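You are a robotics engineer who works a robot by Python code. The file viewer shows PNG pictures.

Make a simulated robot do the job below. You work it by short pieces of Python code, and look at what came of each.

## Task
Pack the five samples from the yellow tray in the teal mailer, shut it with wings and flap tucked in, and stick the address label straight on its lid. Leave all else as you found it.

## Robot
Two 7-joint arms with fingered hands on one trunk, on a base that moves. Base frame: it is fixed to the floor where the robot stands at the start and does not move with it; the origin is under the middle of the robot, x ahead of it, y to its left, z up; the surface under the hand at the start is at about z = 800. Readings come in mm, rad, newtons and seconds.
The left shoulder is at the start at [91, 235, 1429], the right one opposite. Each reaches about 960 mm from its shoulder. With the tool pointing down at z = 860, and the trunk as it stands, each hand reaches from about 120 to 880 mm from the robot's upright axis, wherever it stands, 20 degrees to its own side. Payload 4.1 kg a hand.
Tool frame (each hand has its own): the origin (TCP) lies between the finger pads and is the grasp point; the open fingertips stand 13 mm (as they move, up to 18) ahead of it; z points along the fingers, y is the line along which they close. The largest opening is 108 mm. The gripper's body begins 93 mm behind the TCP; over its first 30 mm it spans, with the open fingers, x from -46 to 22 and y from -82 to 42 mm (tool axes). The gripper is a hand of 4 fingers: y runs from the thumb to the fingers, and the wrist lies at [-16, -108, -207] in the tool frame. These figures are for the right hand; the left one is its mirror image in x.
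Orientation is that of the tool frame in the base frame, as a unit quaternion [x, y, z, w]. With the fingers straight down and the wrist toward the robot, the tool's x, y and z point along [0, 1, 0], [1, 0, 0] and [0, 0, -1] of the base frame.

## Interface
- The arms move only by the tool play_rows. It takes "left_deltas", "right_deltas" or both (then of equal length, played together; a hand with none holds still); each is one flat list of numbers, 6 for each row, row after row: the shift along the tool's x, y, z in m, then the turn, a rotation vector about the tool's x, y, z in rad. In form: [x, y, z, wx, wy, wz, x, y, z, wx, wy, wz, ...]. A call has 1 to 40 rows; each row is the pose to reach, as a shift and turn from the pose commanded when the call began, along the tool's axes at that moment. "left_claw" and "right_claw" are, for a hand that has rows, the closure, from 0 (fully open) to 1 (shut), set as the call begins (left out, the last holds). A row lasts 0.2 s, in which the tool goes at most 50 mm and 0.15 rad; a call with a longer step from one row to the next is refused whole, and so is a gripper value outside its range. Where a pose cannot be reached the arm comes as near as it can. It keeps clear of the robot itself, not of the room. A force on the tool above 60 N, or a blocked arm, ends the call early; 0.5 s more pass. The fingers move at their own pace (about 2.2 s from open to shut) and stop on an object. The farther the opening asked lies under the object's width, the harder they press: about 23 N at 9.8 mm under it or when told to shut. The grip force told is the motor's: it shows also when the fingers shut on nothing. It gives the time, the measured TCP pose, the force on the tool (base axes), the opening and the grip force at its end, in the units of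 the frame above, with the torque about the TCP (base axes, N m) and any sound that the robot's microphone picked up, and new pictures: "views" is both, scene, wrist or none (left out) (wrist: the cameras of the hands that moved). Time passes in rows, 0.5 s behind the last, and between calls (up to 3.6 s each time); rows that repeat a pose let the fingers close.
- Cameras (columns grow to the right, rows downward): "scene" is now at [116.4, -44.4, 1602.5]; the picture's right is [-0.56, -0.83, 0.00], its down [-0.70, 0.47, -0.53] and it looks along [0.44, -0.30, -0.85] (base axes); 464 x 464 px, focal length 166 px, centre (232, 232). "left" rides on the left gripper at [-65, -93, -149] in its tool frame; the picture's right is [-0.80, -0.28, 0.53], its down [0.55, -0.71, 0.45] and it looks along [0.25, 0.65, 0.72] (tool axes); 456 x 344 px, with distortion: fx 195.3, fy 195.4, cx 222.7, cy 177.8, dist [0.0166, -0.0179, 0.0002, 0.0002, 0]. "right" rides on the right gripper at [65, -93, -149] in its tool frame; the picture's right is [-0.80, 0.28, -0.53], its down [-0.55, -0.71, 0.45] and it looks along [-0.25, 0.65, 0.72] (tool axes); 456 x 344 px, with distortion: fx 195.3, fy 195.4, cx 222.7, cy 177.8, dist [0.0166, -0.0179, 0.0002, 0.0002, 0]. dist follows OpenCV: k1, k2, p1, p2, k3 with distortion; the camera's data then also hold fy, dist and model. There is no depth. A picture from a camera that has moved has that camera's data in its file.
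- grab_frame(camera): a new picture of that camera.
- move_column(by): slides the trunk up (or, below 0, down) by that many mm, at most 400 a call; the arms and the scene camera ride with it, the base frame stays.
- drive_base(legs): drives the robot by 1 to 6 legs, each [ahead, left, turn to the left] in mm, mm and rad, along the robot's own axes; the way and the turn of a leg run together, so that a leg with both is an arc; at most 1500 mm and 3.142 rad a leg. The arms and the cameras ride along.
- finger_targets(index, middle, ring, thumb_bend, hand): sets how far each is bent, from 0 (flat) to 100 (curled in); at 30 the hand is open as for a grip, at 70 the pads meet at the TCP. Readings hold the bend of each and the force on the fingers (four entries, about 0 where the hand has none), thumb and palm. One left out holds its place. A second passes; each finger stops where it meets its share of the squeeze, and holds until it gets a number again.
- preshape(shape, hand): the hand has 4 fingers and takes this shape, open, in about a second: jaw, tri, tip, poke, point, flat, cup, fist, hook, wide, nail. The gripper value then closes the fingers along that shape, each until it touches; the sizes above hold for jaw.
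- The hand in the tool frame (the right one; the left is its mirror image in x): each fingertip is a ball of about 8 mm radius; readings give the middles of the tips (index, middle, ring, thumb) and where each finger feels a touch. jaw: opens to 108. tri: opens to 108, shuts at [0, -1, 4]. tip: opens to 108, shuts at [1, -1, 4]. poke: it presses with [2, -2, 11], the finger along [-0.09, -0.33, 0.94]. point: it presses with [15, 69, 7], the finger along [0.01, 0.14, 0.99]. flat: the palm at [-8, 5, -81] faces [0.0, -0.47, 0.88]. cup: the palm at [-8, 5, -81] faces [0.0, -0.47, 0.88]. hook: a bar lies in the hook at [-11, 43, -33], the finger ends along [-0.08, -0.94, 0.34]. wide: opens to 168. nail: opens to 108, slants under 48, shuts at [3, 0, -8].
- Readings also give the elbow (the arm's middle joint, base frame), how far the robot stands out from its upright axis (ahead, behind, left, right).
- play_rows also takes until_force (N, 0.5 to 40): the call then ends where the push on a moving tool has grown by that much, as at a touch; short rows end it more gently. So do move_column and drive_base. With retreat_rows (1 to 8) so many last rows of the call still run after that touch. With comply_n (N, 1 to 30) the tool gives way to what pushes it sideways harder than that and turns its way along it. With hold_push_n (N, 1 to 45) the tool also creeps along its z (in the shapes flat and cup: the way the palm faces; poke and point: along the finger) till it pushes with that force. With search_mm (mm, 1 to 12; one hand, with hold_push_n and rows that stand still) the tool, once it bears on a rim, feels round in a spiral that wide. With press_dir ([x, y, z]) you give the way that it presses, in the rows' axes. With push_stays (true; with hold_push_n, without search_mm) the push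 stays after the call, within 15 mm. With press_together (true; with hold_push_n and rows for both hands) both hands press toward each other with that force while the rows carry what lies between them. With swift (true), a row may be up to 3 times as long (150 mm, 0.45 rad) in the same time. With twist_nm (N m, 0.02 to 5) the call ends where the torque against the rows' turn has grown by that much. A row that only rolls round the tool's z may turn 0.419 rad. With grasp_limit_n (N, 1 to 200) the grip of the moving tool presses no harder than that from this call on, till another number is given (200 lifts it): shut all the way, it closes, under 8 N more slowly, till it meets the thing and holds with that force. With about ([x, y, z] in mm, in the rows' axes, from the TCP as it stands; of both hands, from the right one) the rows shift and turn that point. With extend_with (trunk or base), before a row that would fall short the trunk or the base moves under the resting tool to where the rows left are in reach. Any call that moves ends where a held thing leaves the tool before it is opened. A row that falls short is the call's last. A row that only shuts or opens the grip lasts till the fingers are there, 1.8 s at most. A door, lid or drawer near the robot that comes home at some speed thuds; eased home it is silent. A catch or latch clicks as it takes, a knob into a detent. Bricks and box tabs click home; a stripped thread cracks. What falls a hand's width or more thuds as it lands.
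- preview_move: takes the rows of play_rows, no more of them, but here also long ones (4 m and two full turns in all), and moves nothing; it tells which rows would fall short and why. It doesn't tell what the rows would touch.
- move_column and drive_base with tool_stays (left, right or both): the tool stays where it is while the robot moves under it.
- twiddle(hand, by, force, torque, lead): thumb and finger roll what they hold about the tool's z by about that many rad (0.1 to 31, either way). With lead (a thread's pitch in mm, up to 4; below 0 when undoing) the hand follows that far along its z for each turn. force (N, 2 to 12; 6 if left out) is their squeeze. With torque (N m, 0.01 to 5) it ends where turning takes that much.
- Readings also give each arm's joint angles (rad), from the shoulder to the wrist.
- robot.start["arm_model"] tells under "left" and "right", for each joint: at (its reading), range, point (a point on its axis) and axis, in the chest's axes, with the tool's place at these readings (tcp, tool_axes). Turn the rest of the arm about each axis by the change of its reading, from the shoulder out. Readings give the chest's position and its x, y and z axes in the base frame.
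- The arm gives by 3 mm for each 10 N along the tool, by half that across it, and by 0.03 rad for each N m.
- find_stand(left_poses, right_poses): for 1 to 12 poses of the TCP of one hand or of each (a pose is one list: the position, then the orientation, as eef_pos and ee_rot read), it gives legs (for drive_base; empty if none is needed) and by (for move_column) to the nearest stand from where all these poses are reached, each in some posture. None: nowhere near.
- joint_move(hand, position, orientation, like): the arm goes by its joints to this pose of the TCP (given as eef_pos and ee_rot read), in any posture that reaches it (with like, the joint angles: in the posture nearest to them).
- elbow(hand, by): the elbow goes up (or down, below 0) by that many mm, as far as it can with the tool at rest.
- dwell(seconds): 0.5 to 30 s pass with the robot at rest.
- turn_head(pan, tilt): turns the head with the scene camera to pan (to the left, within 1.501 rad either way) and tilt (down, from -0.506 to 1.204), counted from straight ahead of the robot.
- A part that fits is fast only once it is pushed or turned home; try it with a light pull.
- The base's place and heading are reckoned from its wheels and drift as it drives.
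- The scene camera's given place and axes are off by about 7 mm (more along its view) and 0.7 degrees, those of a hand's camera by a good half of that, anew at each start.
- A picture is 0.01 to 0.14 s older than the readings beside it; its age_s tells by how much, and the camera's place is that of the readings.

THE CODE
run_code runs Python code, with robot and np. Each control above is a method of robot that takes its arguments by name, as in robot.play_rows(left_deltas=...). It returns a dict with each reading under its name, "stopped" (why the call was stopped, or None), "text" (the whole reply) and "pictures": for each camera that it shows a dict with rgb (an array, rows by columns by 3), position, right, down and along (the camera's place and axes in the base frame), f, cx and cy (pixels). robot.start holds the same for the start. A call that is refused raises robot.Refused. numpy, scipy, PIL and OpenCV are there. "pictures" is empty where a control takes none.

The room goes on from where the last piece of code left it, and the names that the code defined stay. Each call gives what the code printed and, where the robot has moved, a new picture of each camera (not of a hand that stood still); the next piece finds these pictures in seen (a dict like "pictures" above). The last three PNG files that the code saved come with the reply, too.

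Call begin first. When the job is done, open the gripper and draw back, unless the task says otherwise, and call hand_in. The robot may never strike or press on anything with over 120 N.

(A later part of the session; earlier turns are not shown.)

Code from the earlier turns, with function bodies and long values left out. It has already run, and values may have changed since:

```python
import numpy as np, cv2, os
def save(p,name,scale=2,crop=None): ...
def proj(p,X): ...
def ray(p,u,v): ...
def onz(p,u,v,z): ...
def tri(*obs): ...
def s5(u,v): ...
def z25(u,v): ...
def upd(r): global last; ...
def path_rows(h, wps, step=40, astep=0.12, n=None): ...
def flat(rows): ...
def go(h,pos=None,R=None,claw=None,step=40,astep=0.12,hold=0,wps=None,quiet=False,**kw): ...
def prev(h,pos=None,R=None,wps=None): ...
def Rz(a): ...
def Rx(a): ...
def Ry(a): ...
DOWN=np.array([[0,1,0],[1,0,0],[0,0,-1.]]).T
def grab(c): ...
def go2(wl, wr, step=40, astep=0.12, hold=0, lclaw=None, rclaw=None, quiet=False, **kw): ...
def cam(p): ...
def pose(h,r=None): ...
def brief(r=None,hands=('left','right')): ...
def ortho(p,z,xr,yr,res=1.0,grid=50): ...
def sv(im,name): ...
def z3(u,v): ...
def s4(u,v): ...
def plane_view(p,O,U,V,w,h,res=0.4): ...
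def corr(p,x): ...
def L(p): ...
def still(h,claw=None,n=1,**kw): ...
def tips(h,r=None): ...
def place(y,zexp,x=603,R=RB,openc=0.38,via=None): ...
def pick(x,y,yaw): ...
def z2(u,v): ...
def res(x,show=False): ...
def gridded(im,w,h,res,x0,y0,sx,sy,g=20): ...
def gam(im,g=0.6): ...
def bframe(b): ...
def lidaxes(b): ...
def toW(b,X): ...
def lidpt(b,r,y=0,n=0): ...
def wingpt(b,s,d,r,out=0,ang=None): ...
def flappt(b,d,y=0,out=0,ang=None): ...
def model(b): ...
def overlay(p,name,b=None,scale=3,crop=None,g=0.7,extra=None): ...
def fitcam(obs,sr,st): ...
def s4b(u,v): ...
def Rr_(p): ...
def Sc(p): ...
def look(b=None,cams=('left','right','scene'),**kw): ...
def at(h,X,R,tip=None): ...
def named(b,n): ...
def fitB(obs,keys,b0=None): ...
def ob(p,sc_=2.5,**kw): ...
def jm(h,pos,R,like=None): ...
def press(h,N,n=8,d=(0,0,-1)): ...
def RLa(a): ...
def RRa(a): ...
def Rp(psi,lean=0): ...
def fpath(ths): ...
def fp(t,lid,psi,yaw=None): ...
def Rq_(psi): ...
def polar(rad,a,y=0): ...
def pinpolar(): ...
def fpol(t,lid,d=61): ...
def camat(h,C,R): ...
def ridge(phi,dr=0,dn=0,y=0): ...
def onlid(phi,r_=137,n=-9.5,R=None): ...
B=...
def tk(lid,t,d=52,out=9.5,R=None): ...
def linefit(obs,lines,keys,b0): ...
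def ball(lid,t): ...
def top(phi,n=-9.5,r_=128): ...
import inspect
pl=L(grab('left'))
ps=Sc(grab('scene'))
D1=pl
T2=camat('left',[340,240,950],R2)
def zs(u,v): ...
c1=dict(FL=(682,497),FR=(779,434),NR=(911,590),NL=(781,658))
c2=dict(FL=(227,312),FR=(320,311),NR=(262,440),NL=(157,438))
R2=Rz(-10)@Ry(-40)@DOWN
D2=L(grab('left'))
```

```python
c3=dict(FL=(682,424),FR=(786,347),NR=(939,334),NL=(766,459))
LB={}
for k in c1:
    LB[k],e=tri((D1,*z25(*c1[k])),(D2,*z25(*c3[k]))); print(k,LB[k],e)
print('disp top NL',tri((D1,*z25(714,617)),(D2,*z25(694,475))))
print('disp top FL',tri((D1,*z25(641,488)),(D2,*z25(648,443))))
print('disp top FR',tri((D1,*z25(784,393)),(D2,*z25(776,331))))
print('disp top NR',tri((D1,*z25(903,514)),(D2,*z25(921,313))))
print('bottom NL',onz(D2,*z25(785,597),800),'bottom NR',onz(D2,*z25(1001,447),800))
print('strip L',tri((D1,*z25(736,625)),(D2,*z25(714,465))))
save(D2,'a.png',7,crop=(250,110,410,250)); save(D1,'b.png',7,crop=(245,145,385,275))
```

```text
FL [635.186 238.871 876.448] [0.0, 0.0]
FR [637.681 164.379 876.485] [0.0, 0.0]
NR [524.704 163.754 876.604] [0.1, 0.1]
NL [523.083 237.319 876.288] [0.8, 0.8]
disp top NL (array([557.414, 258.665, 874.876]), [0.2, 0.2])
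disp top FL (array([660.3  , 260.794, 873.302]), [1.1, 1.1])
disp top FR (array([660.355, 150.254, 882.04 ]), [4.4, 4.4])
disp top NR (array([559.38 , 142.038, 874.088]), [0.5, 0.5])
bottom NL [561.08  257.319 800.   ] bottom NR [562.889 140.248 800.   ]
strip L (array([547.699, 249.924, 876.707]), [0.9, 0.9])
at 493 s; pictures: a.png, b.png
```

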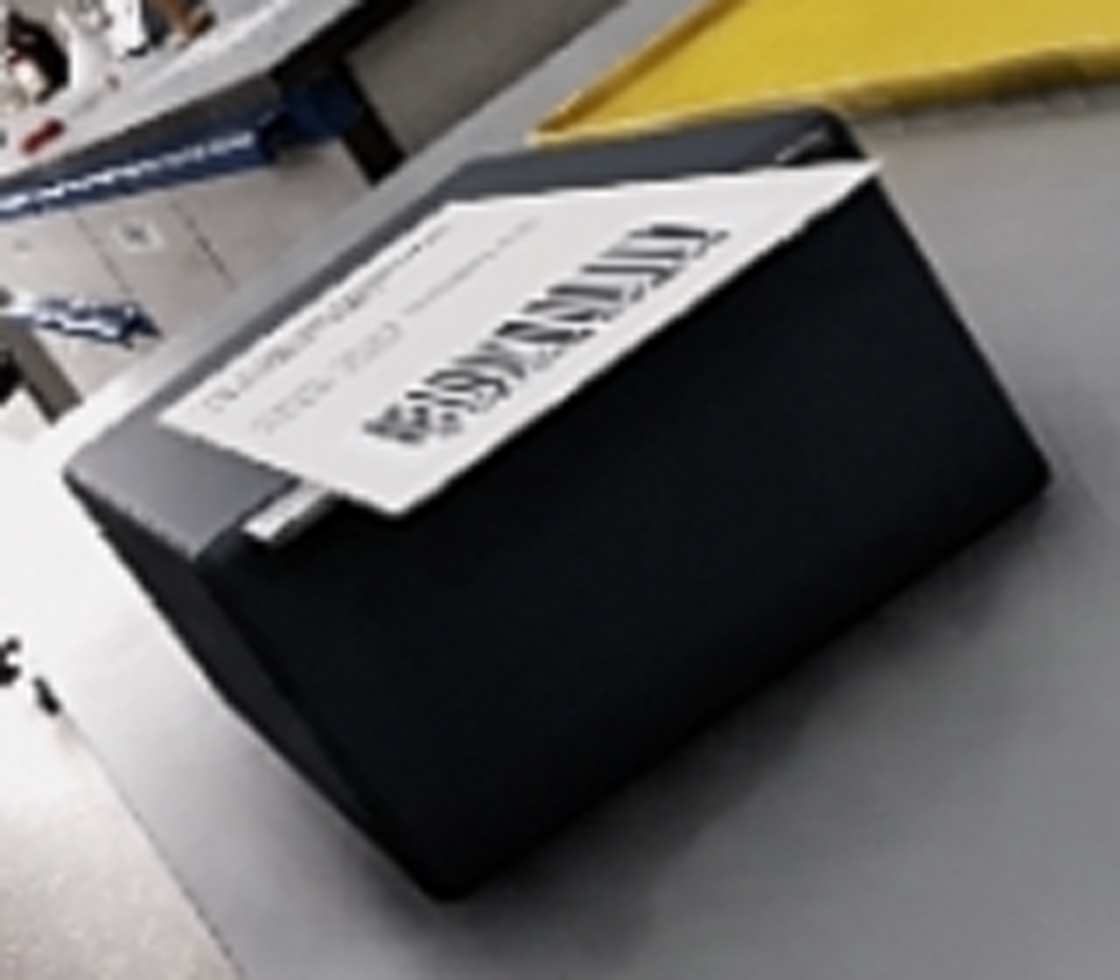

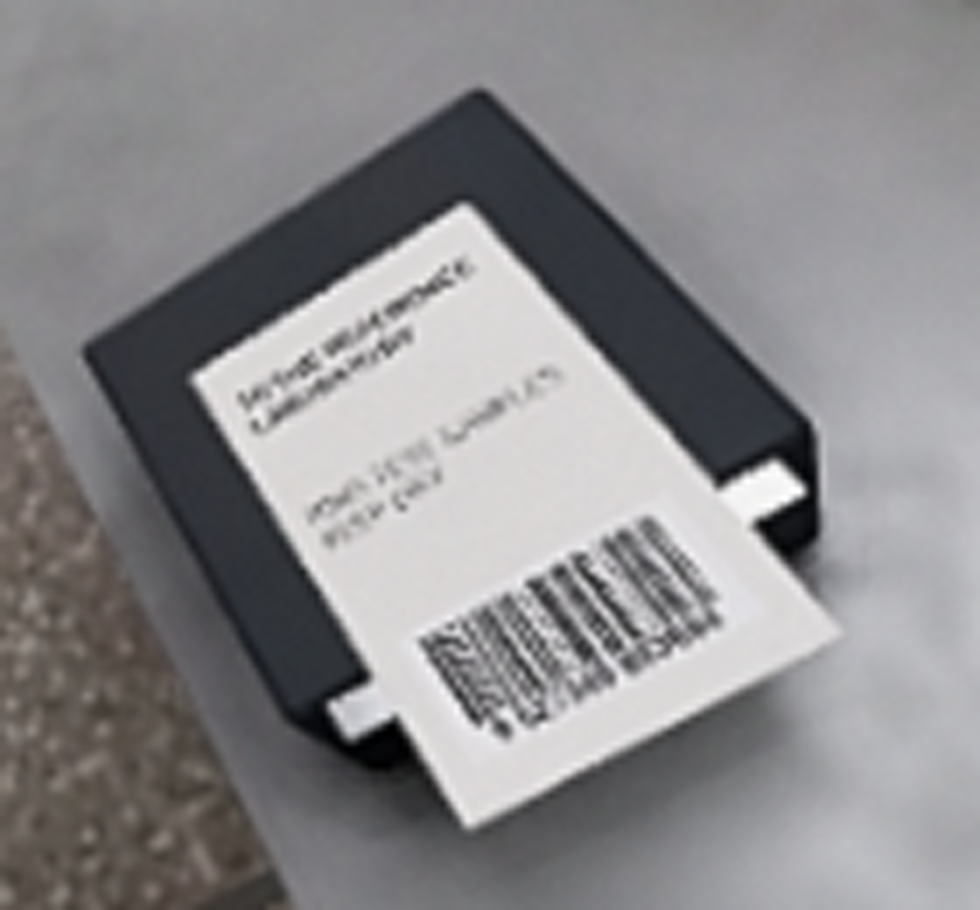

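```python
Rn=Rz(-20)@Ry(-40)@DOWN
Xc=toW(B,[-155,-15,0]); print(Xc)
tip=np.array([-2,2,4.])
X0=np.array([Xc[0]-25,Xc[1]+5,835])
w=[([470,300,1000],Ry(-40)@DOWN),([450,0,1010],Rz(-10)@Ry(-40)@DOWN),([450,-330,950],Rn),at('left',X0,Rn,tip)]
r=prev('left',wps=w+[at('left',X0+[50,-20,0],Rn,tip)])
Rg=Ry(-65)@DOWN
for P,R_ in [([535,200,876],Rg),([470,200,876],Rg),([535,-400,910],Rg),([535,-400,960],Rg),([535,-400,910],Ry(-75)@DOWN)]:
    print(P); r=prev('left',wps=[(P,R_)])
```

```text
[ 485.226 -400.673  888.   ]
every row is in reach
left fingertips at the last pose, as now bent (base frame): [[304.0, -586.0, 835.0], [284.0, -549.0, 874.0], [290.0, -531.0, 879.0], [277.0, -565.0, 869.0]]
[535, 200, 876]
every row is in reach
left fingertips at the last pose, as now bent (base frame): [[574.0, -34.0, 875.0], [532.0, -2.0, 894.0], [530.0, 17.0, 895.0], [532.0, -19.0, 892.0]]
[470, 200, 876]
every row is in reach
left fingertips at the last pose, as now bent (base frame): [[515.0, -9.0, 875.0], [472.0, 24.0, 894.0], [470.0, 43.0, 895.0], [472.0, 7.0, 892.0]]
[535, -400, 910]
every row is in reach
left fingertips at the last pose, as now bent (base frame): [[336.0, -585.0, 910.0], [294.0, -553.0, 929.0], [292.0, -533.0, 930.0], [294.0, -570.0, 927.0]]
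[535, -400, 960]
every row is in reach
left fingertips at the last pose, as now bent (base frame): [[336.0, -585.0, 960.0], [294.0, -553.0, 979.0], [292.0, -533.0, 980.0], [294.0, -570.0, 977.0]]
[535, -400, 910]
every row is in reach
left fingertips at the last pose, as now bent (base frame): [[336.0, -585.0, 911.0], [292.0, -552.0, 920.0], [290.0, -532.0, 919.0], [292.0, -569.0, 919.0]]
at 493 s; pictures: scene
```

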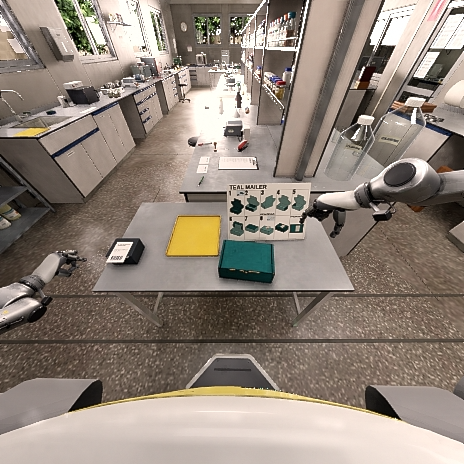

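```python
go('left',wps=[([470,300,1000],Ry(-40)@DOWN),([450,0,1010],Rz(-10)@Ry(-40)@DOWN),([440,-290,950],Rn)],hold=1)
pl=L(grab('left')); save(pl,'a.png',2.5); save(pl,'b.png',5,crop=(230,110,456,344))
```

```text
t 498.2 stopped: None
  left [ 441.9 -290.3  950.5] y [ 0.72 -0.26  0.64] z [ 0.6  -0.22 -0.77] F [ 0.1  1.  -1.1] open 0.0 grip 0.1 ff [0.0, 0.0, 0.0, 0.1, 0.0, 0.0]
at 498 s; pictures: scene, left, a.png, b.png
```

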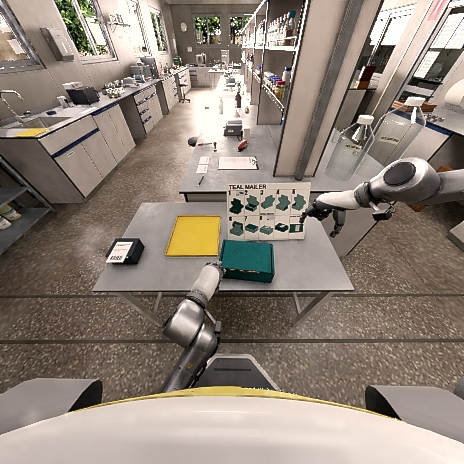

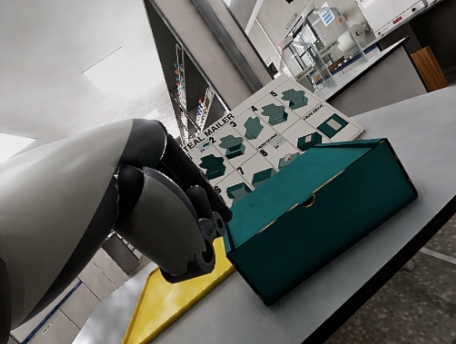

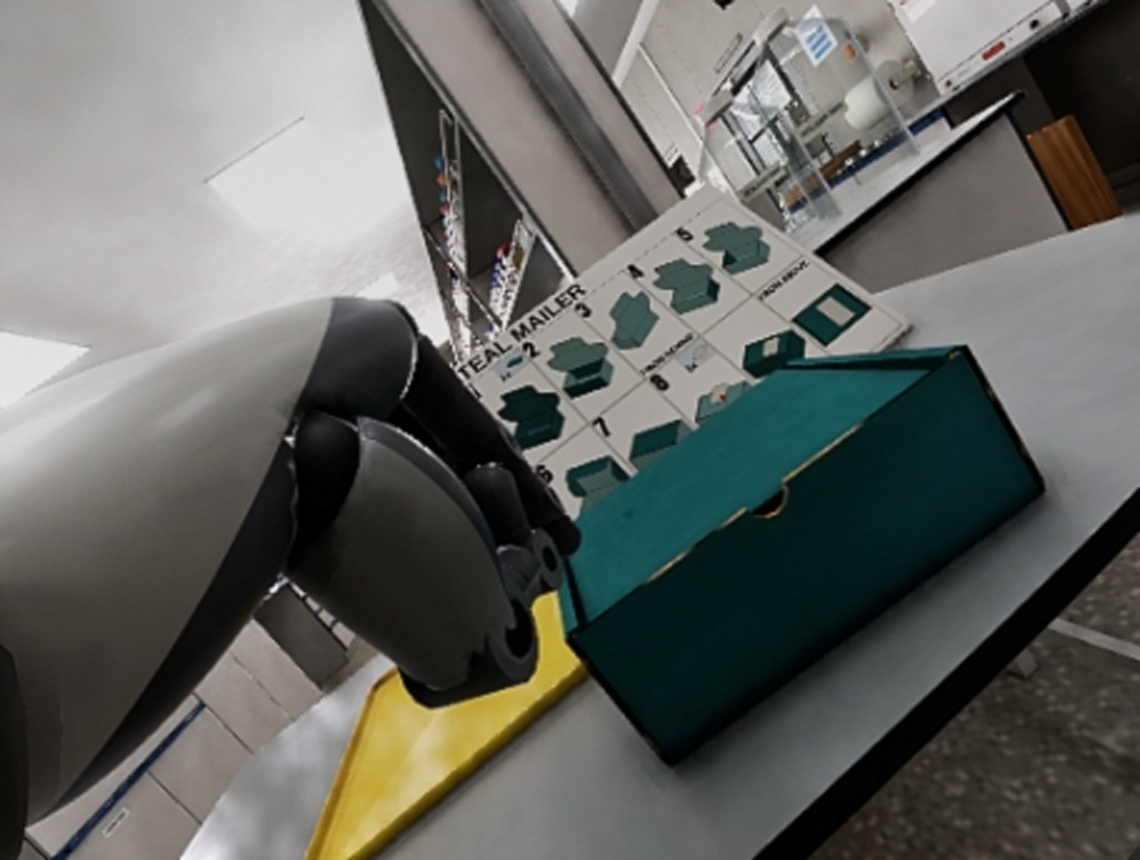

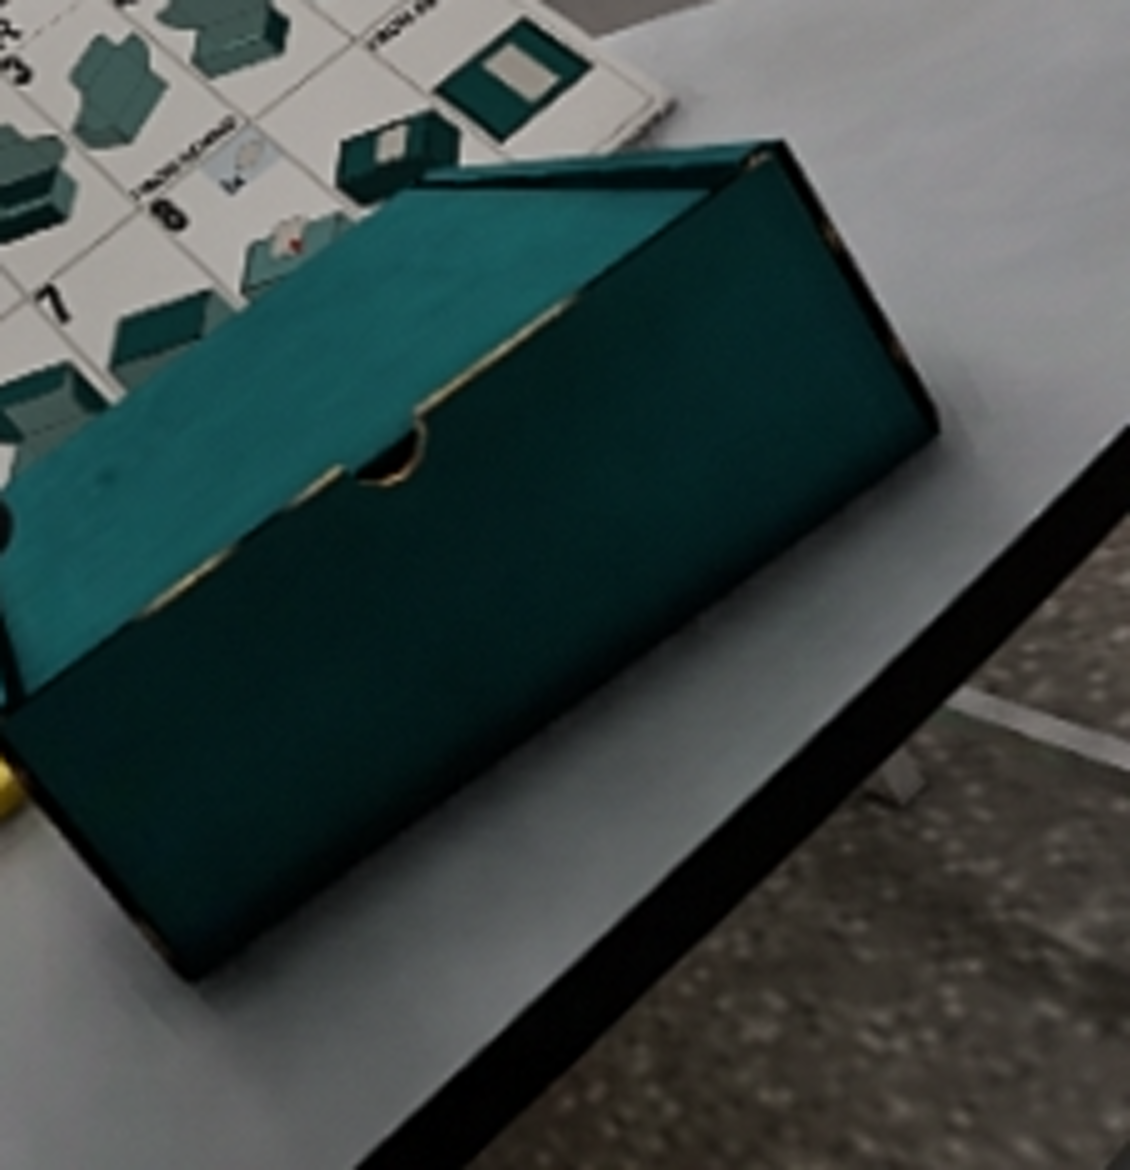

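```python
X0=np.array([460,-398,838.])
go('left',wps=[([445,-380,900],Rn),at('left',X0,Rn,tip)],hold=1)
print(tips('left')[0])
go('left',*at('left',[475,-400,838],Rn,tip),step=6)
go('left',*at('left',[502,-412,838],Rn,tip),step=4,until_force=5)
go('left',wps=[at('left',[470,-400,845],Rn,tip),([440,-290,950],Rn)],hold=1)
pp=look(B)
```

```text
t 500.6 stopped: None
  left [ 456.6 -394.6  838.4] y [ 0.72 -0.26  0.64] z [ 0.6  -0.22 -0.77] F [-0.3 -0.3 -0.2] open 0.0 grip 0.0 ff [0.0, 0.0, 0.1, 0.1, 0.1, 0.0]
[ 458.084 -398.263  835.541]
t 501.6 stopped: None
  left [ 472.3 -398.2  842.2] y [ 0.72 -0.26  0.64] z [ 0.6  -0.22 -0.77] F [-0.5  0.3  0.1] open 0.0 grip 0.0 ff [0.1, 0.2, 0.8, 0.0, 0.1, 0.0]
   left_touch [None, None, [34.3, 32.2, -32.3], None]
t 503.7 stopped: None
  left [ 499.9 -406.9  840.4] y [ 0.72 -0.26  0.64] z [ 0.61 -0.22 -0.77] F [ 0.2 -0.2 -0.9] open 0.0 grip 0.0 ff [0.1, 0.3, 0.4, 0.0, 0.0, 0.0]
   left_touch [None, [7.9, 39.1, -25.3], [35.4, 33.1, -31.9], None]
t 505.5 stopped: None
  left [ 439.8 -289.1  948.9] y [ 0.72 -0.27  0.64] z [ 0.6  -0.22 -0.77] F [ 0.6  0.3 -0.4] open 0.0 grip 0.1 ff [0.1, 0.1, 0.0, 0.0, 0.0, 0.0]
at 506 s; pictures: scene, a.png, b.png, c.png
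```

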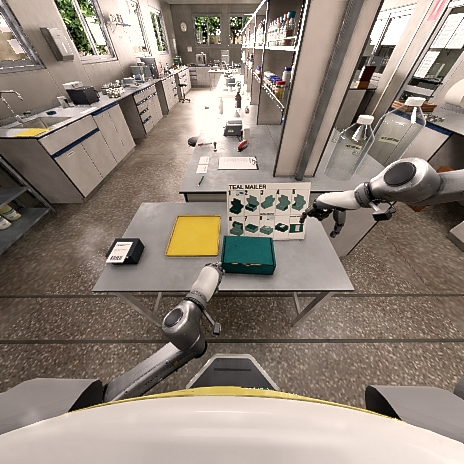

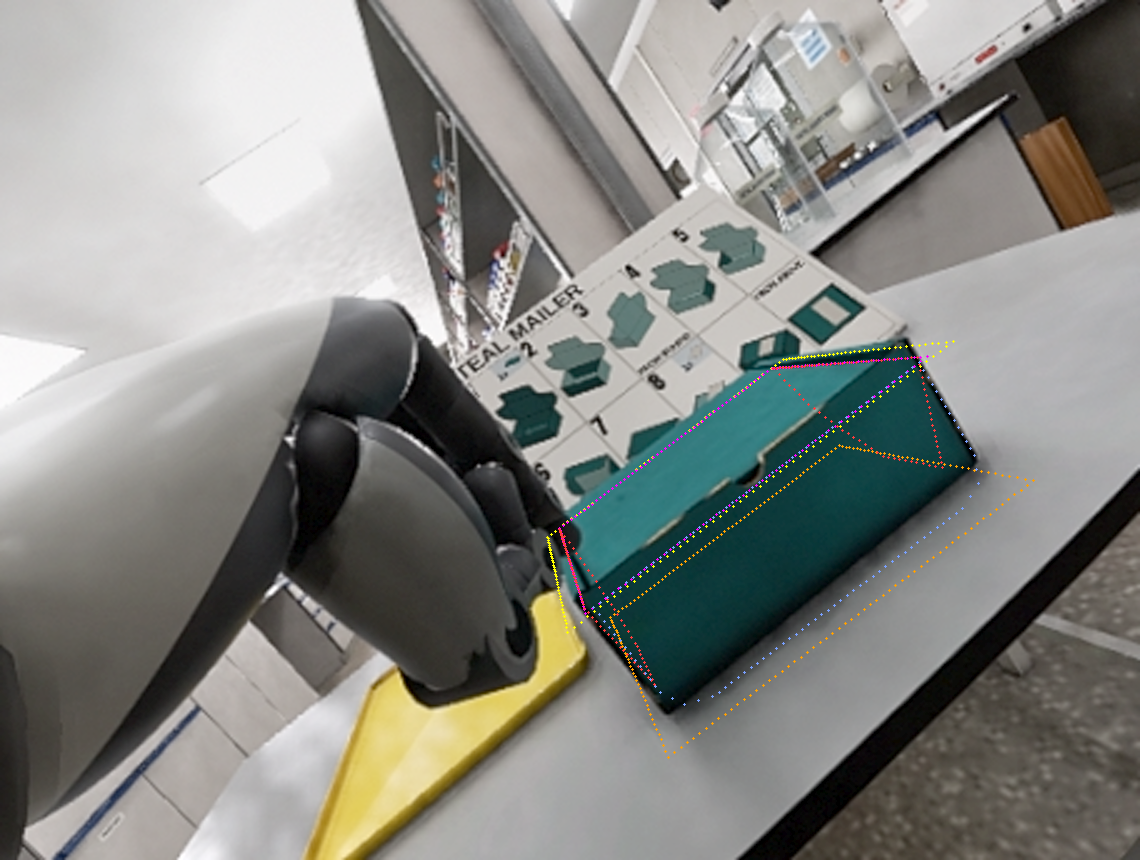

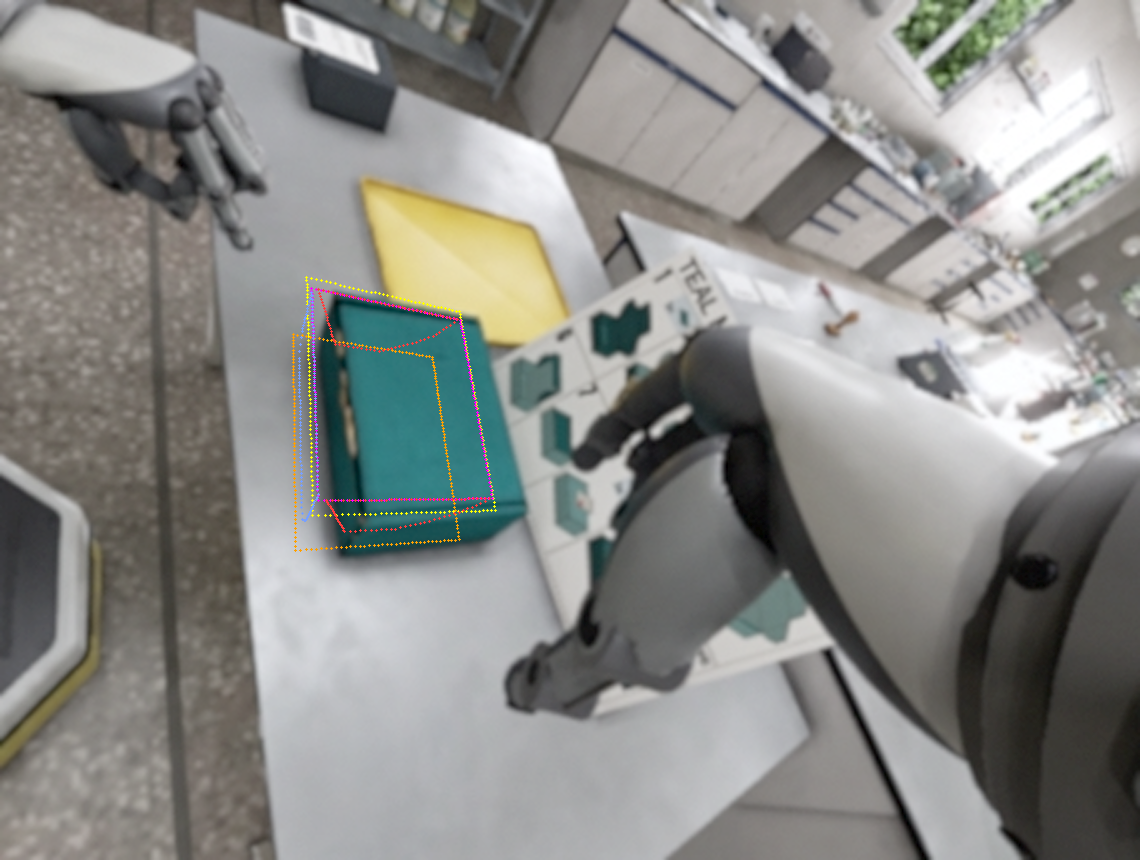

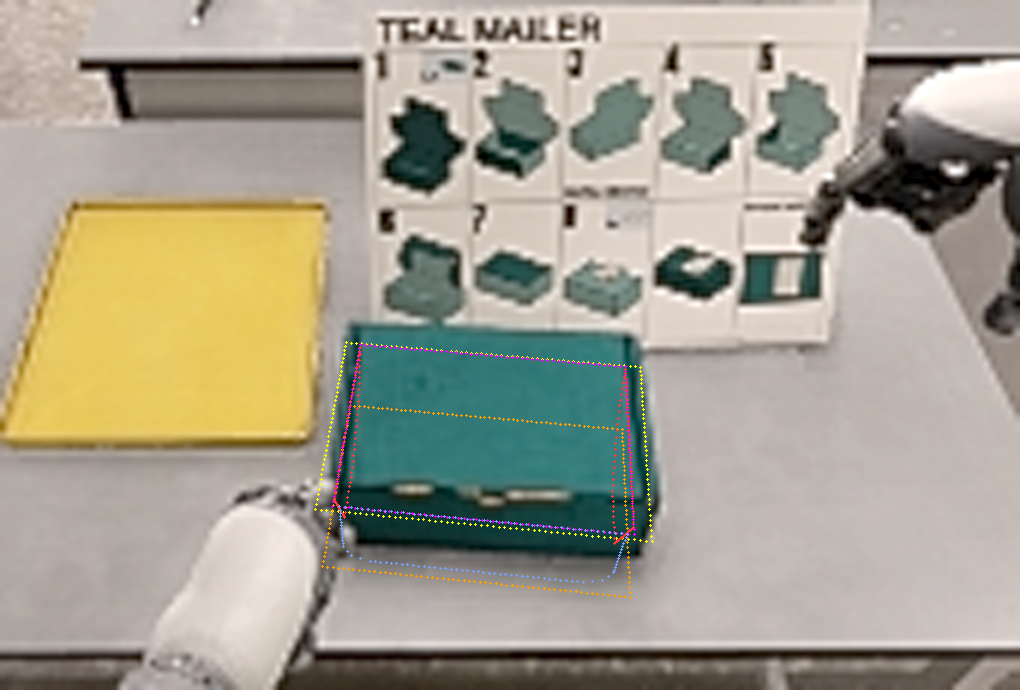

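```python
obs=ob(pp['left'],FLb=z25(668,714),FRb=z25(977,462),FRt=z25(907,337),FLt=z25(576,601)) if isinstance(pp,dict) else None
print(type(pp))
Rv=Rz(0)@DOWN
go('left',wps=[([480,-290,1010],Ry(-20)@DOWN),camat('left',[490,-370,1120],Rv)],hold=1)
T1=L(grab('left')); save(T1,'a.png',2.5)
```

```text
<class 'dict'>
t 508.0 stopped: None
  left [ 581.2 -307.   973.6] y [ 1. -0.  0.] z [ 0. -0. -1.] F [-0.9  0.1  0.3] open 0.0 grip 0.1 ff [0.0, 0.0, 0.1, 0.0, 0.0, 0.0]
at 508 s; pictures: scene, left, a.png
```

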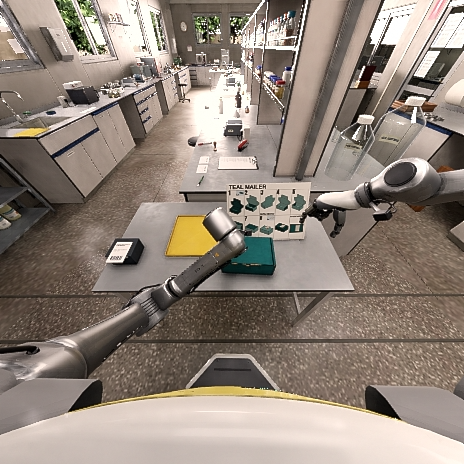

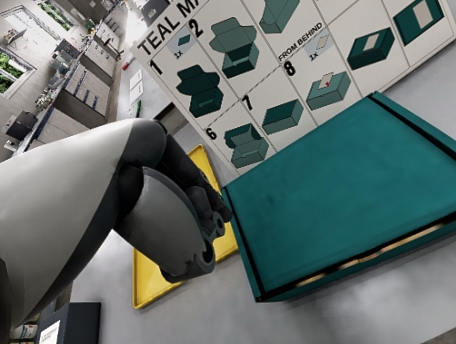

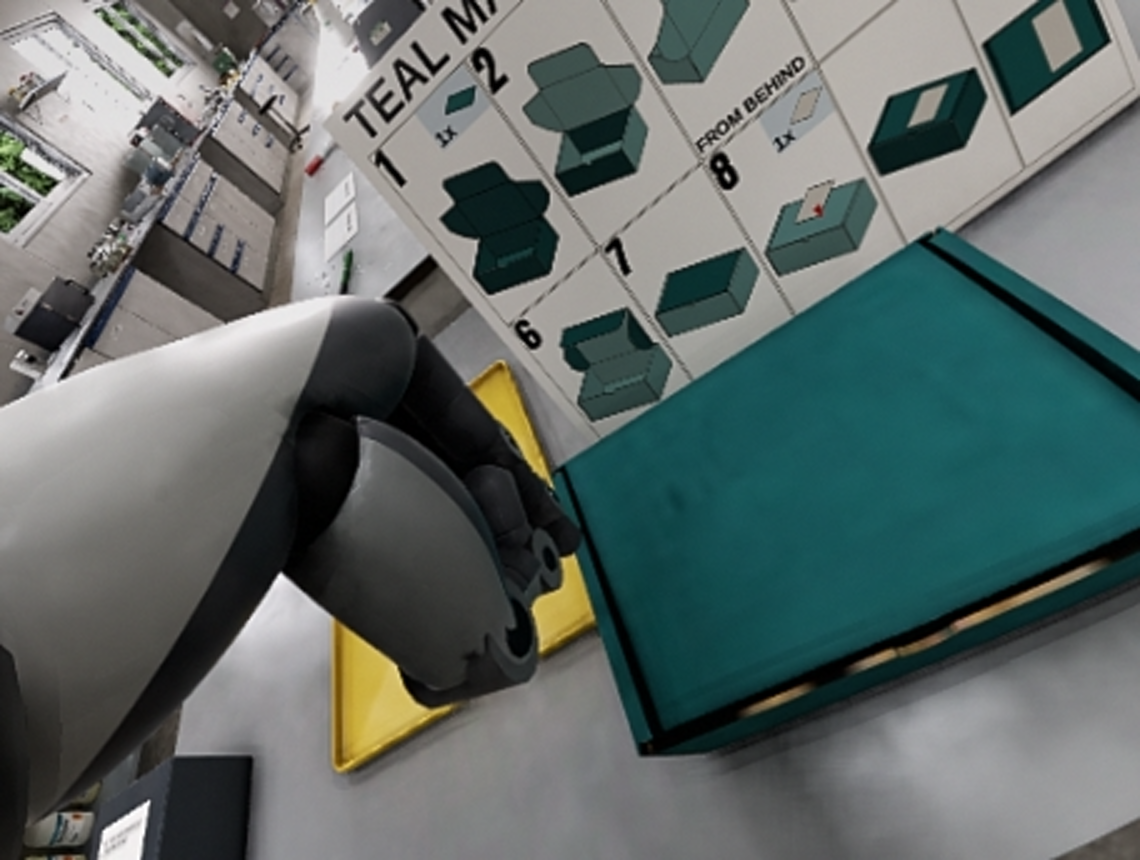

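```python
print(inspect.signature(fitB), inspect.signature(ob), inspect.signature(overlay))
obs=ob(pp['left'],FLb=z25(668,714),FRb=z25(977,462),FRt=z25(907,337),FLt=z25(576,601))+ob(T1,FLt=z25(639,755),BRt=z25(941,228),BLt=z25(553,472))
B2=fitB(obs,['x','y','yaw'],B); print(B2)
im=ortho(T1,887,(480,700),(-560,-260),res=0.3,grid=50)
sv(im,'a.png')
save(T1,'b.png',8,crop=(290,0,456,120))
```

```text
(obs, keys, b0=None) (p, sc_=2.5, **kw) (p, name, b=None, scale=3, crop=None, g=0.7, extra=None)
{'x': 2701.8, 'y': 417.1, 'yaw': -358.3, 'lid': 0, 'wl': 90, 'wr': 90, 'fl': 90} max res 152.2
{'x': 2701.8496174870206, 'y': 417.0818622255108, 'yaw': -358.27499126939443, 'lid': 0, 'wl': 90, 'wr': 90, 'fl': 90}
at 508 s; pictures: a.png, b.png
```

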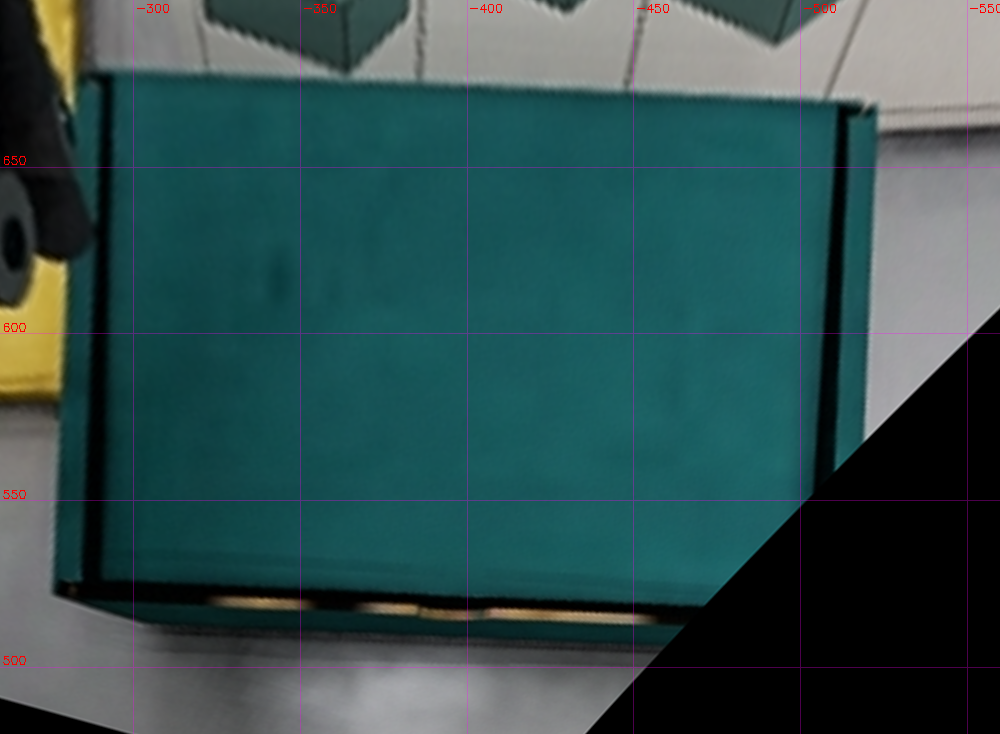

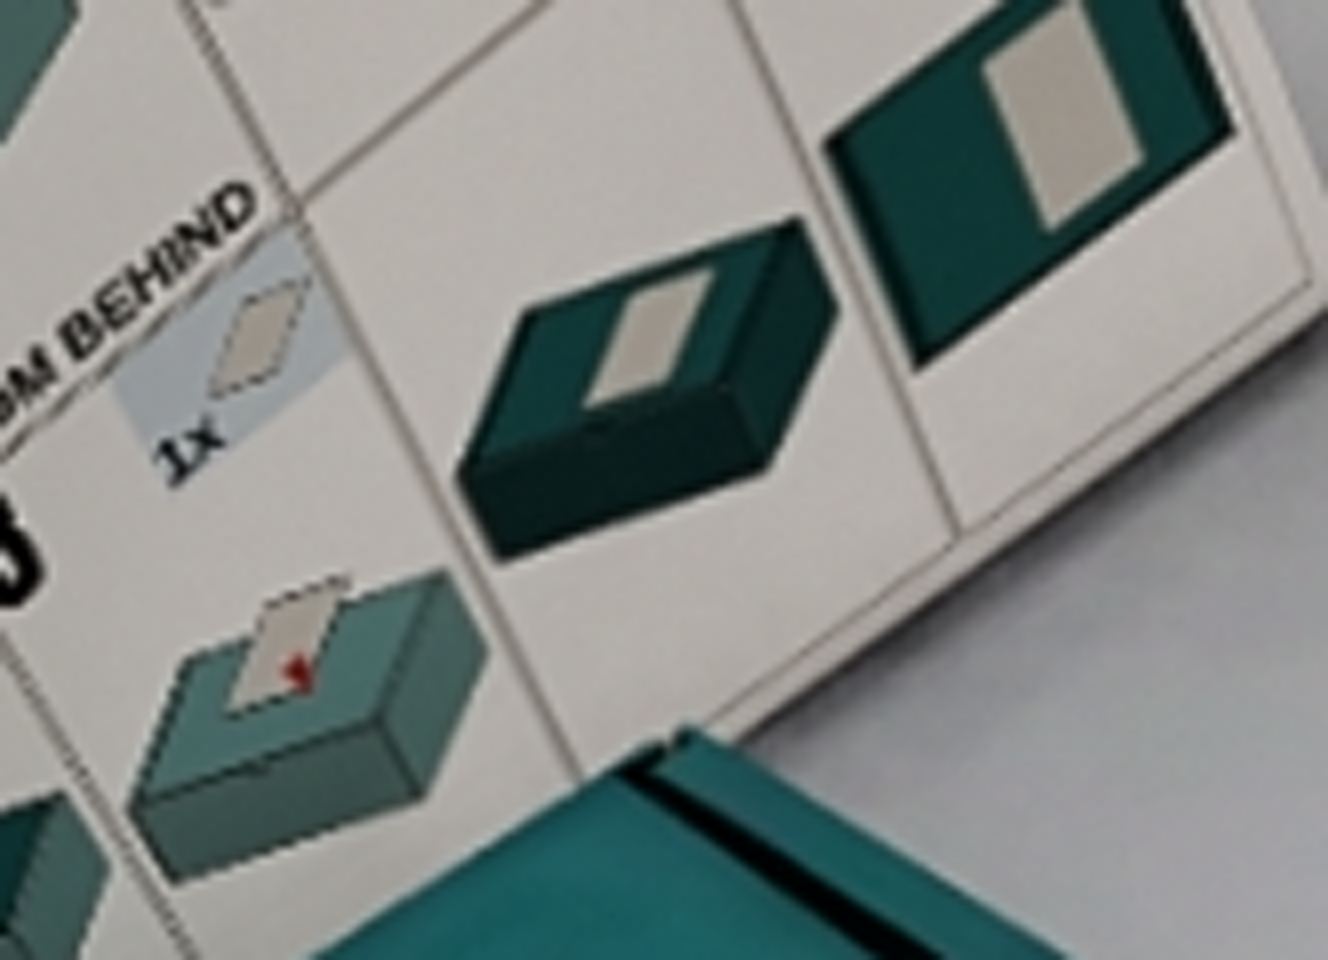

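```python
obs=ob(pp['left'],FLb=(668,714),FRb=(977,462),FRt=(907,337),FLt=(576,601))+ob(T1,FLt=(639,755),BRt=(941,228),BLt=(553,472))
B=fitB(obs,['x','y','yaw'],B); print(B)
go('right',[480,-760,1130],Rz(50)@DOWN)
Rv=Rz(-10)@Ry(-15)@DOWN
w=[camat('left',[520,-450,1130],Rv),camat('left',[560,-560,1060],Rv)]
print(w[-1][0]); r=prev('left',wps=w)
```

```text
{'x': 670.9, 'y': -403.3, 'yaw': -2.5, 'lid': 0, 'wl': 90, 'wr': 90, 'fl': 90} max res 1.2
{'x': 670.8612946527398, 'y': -403.3155961260652, 'yaw': -2.4749358771964878, 'lid': 0, 'wl': 90, 'wr': 90, 'fl': 90}
t 510.1 stopped: None
  right [ 479.1 -757.1 1132.2] y [0.64 0.77 0.  ] z [ 0. -0. -1.] F [0.7 0.3 0.2] open 87.7 grip 0.0 ff [0.0, 0.1, 0.1, 0.1, 0.0, 0.1]
[ 697.732 -518.283  940.147]
every row is in reach
left fingertips at the last pose, as now bent (base frame): [[435.0, -756.0, 935.0], [427.0, -735.0, 987.0], [431.0, -717.0, 994.0], [420.0, -750.0, 980.0]]
at 510 s; pictures: scene, right
```

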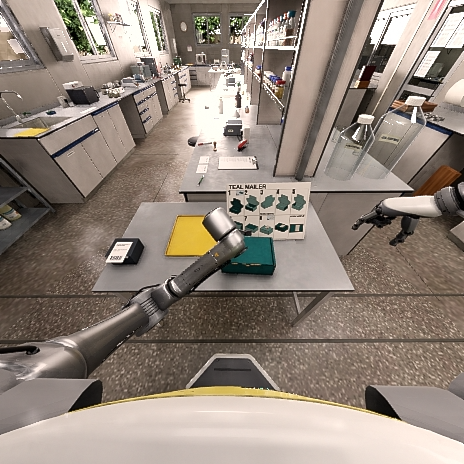

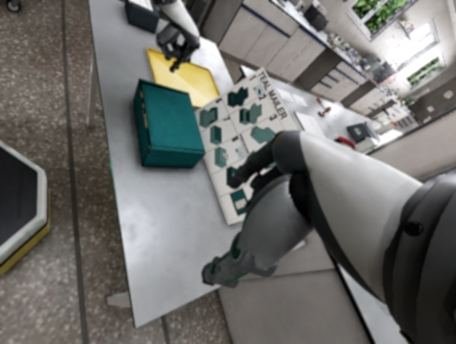

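```python
go('left',wps=w,hold=2)
T2=L(grab('left')); save(T2,'a.png',2.5)
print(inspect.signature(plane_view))
```

```text
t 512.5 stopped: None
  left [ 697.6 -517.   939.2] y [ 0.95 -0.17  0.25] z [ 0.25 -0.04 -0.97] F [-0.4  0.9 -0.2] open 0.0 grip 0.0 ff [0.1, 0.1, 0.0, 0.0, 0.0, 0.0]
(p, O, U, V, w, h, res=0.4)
at 512 s; pictures: scene, left, a.png
```

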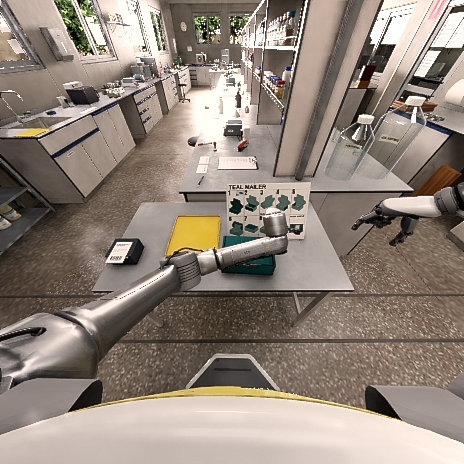

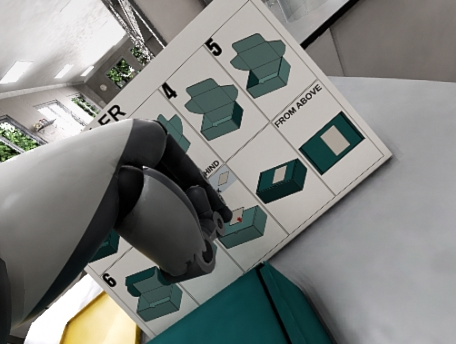

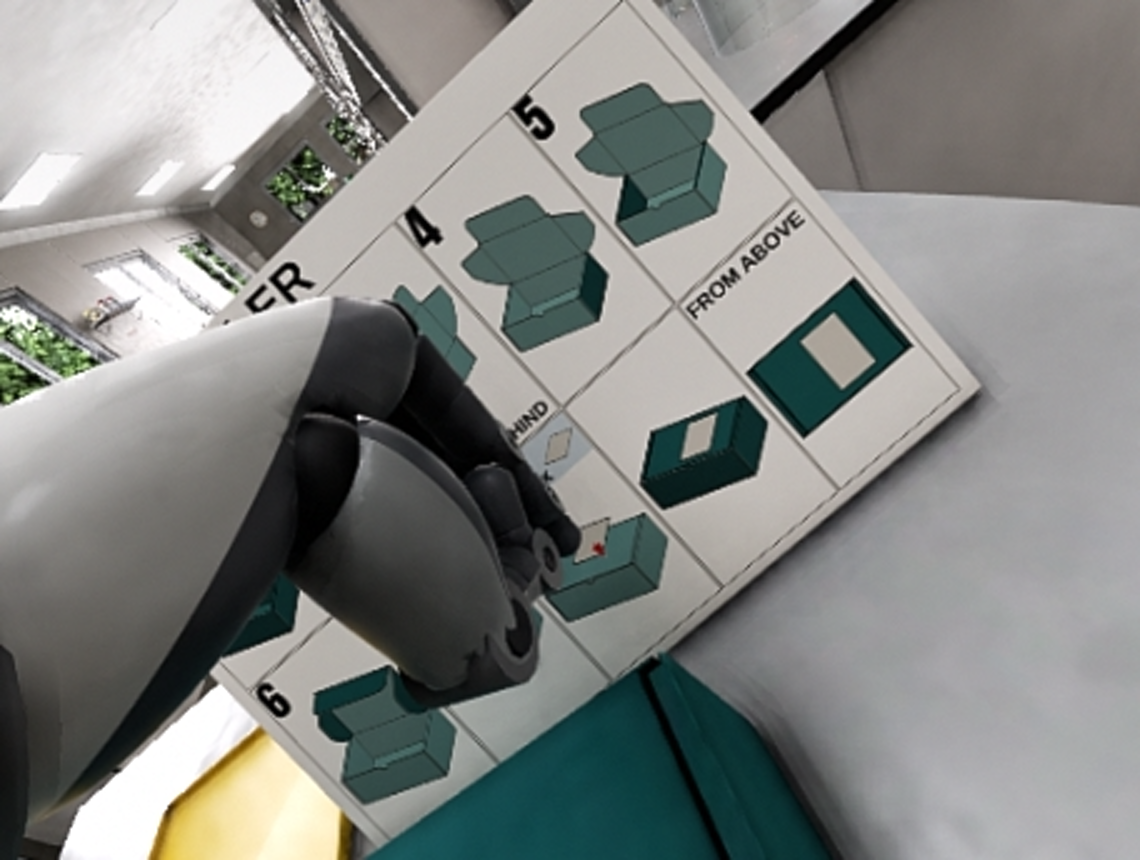

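```python
import cv2
src=np.float32([z25(748,372),z25(855,277),z25(912,346),z25(805,439)])
dst=np.float32([[100,100],[100+238*3,100],[100+238*3,100+155*3],[100,100+155*3]])
H=cv2.getPerspectiveTransform(src,dst)
im=cv2.warpPerspective(T2['rgb'],H,(914,665),flags=cv2.INTER_CUBIC); sv(im,'a.png')
lab=np.float32([[z25(800,341),z25(833,312),z25(875,361),z25(841,390)]])
print((cv2.perspectiveTransform(lab,H)[0]-100)/3)
go('left',wps=[([600,-450,1010],Rv),([480,-100,1030],Rz(0)@Ry(-35)@DOWN)])
```

```text
[[100.412  19.694]
 [173.397  19.978]
 [174.922 132.287]
 [100.183 131.433]]
t 516.3 stopped: None
  left [ 481.3 -101.9 1027. ] y [0.82 0.   0.57] z [ 0.57 -0.   -0.82] F [0.3 1.  0.2] open 0.0 grip 0.0 ff [0.0, 0.1, 0.0, 0.0, 0.0, 0.0]
at 516 s; pictures: scene, left, a.png
```

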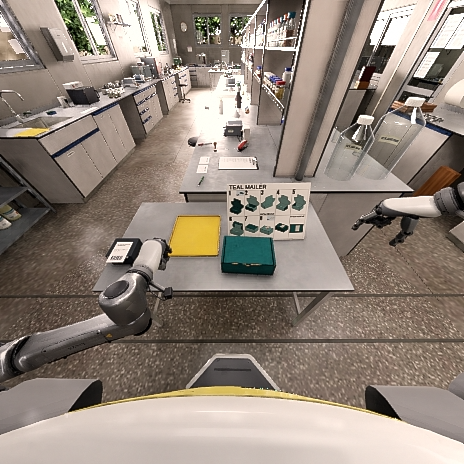

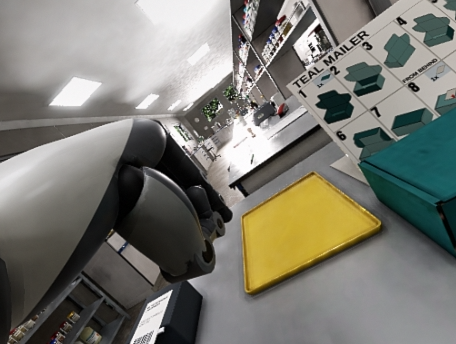

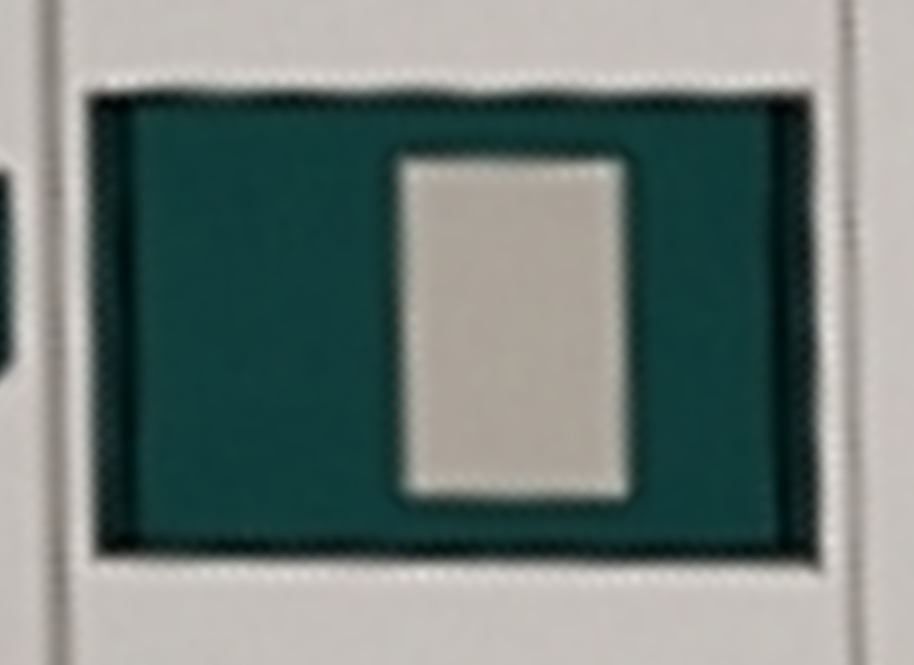

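```python
Rg=Rz(0.6)@Ry(-68)@DOWN
go('left',wps=[([450,100,1000],Ry(-55)@DOWN),([460,200,900],Rg)],hold=1)
upd(robot.preshape(shape='tip',hand='left'))
def ttool(h):
    p,R=pose(h); return (tips(h)-p)@R
for c in [0.6,0.75,0.9,1.0,0.72]:
    still('left',c,n=4,grasp_limit_n=8)
    print(c,np.round(ttool('left')[[0,3]],1).tolist(), np.round(ttool('left')[[1,2]],1).tolist())
    if c==1.0:
        pr=Rr_(grab('right')); pl=L(grab('left')); save(pl,'b.png',2.5)
pl=L(grab('left')); save(pl,'a.png',2.5)
```

```text
t 520.5 stopped: None
  left [459.6 201.8 898.8] y [0.38 0.   0.93] z [ 0.93  0.01 -0.38] F [0.3 0.6 0.3] open 0.0 grip 0.1 ff [0.0, 0.0, 0.0, 0.0, 0.0, 0.0]
0.6 [[-0.0, 28.5, 4.6], [2.7, -30.5, 2.7]] [[8.9, -3.3, -50.6], [26.9, -8.4, -58.4]]
0.75 [[0.5, 20.8, 4.7], [1.5, -22.2, 3.2]] [[8.7, -4.2, -50.6], [27.2, -7.8, -59.4]]
0.9 [[-1.3, 12.4, 4.1], [0.3, -13.9, 2.8]] [[8.7, -4.2, -50.6], [27.2, -7.8, -59.4]]
1.0 [[-1.9, 4.3, 5.8], [-0.8, -5.8, 2.9]] [[9.4, -4.6, -59.4], [27.3, -7.7, -68.5]]
0.72 [[-0.2, 21.8, 4.0], [0.6, -23.1, 3.5]] [[8.9, -3.1, -50.9], [26.9, -7.1, -60.2]]
at 531 s; pictures: scene, left, b.png, a.png
```

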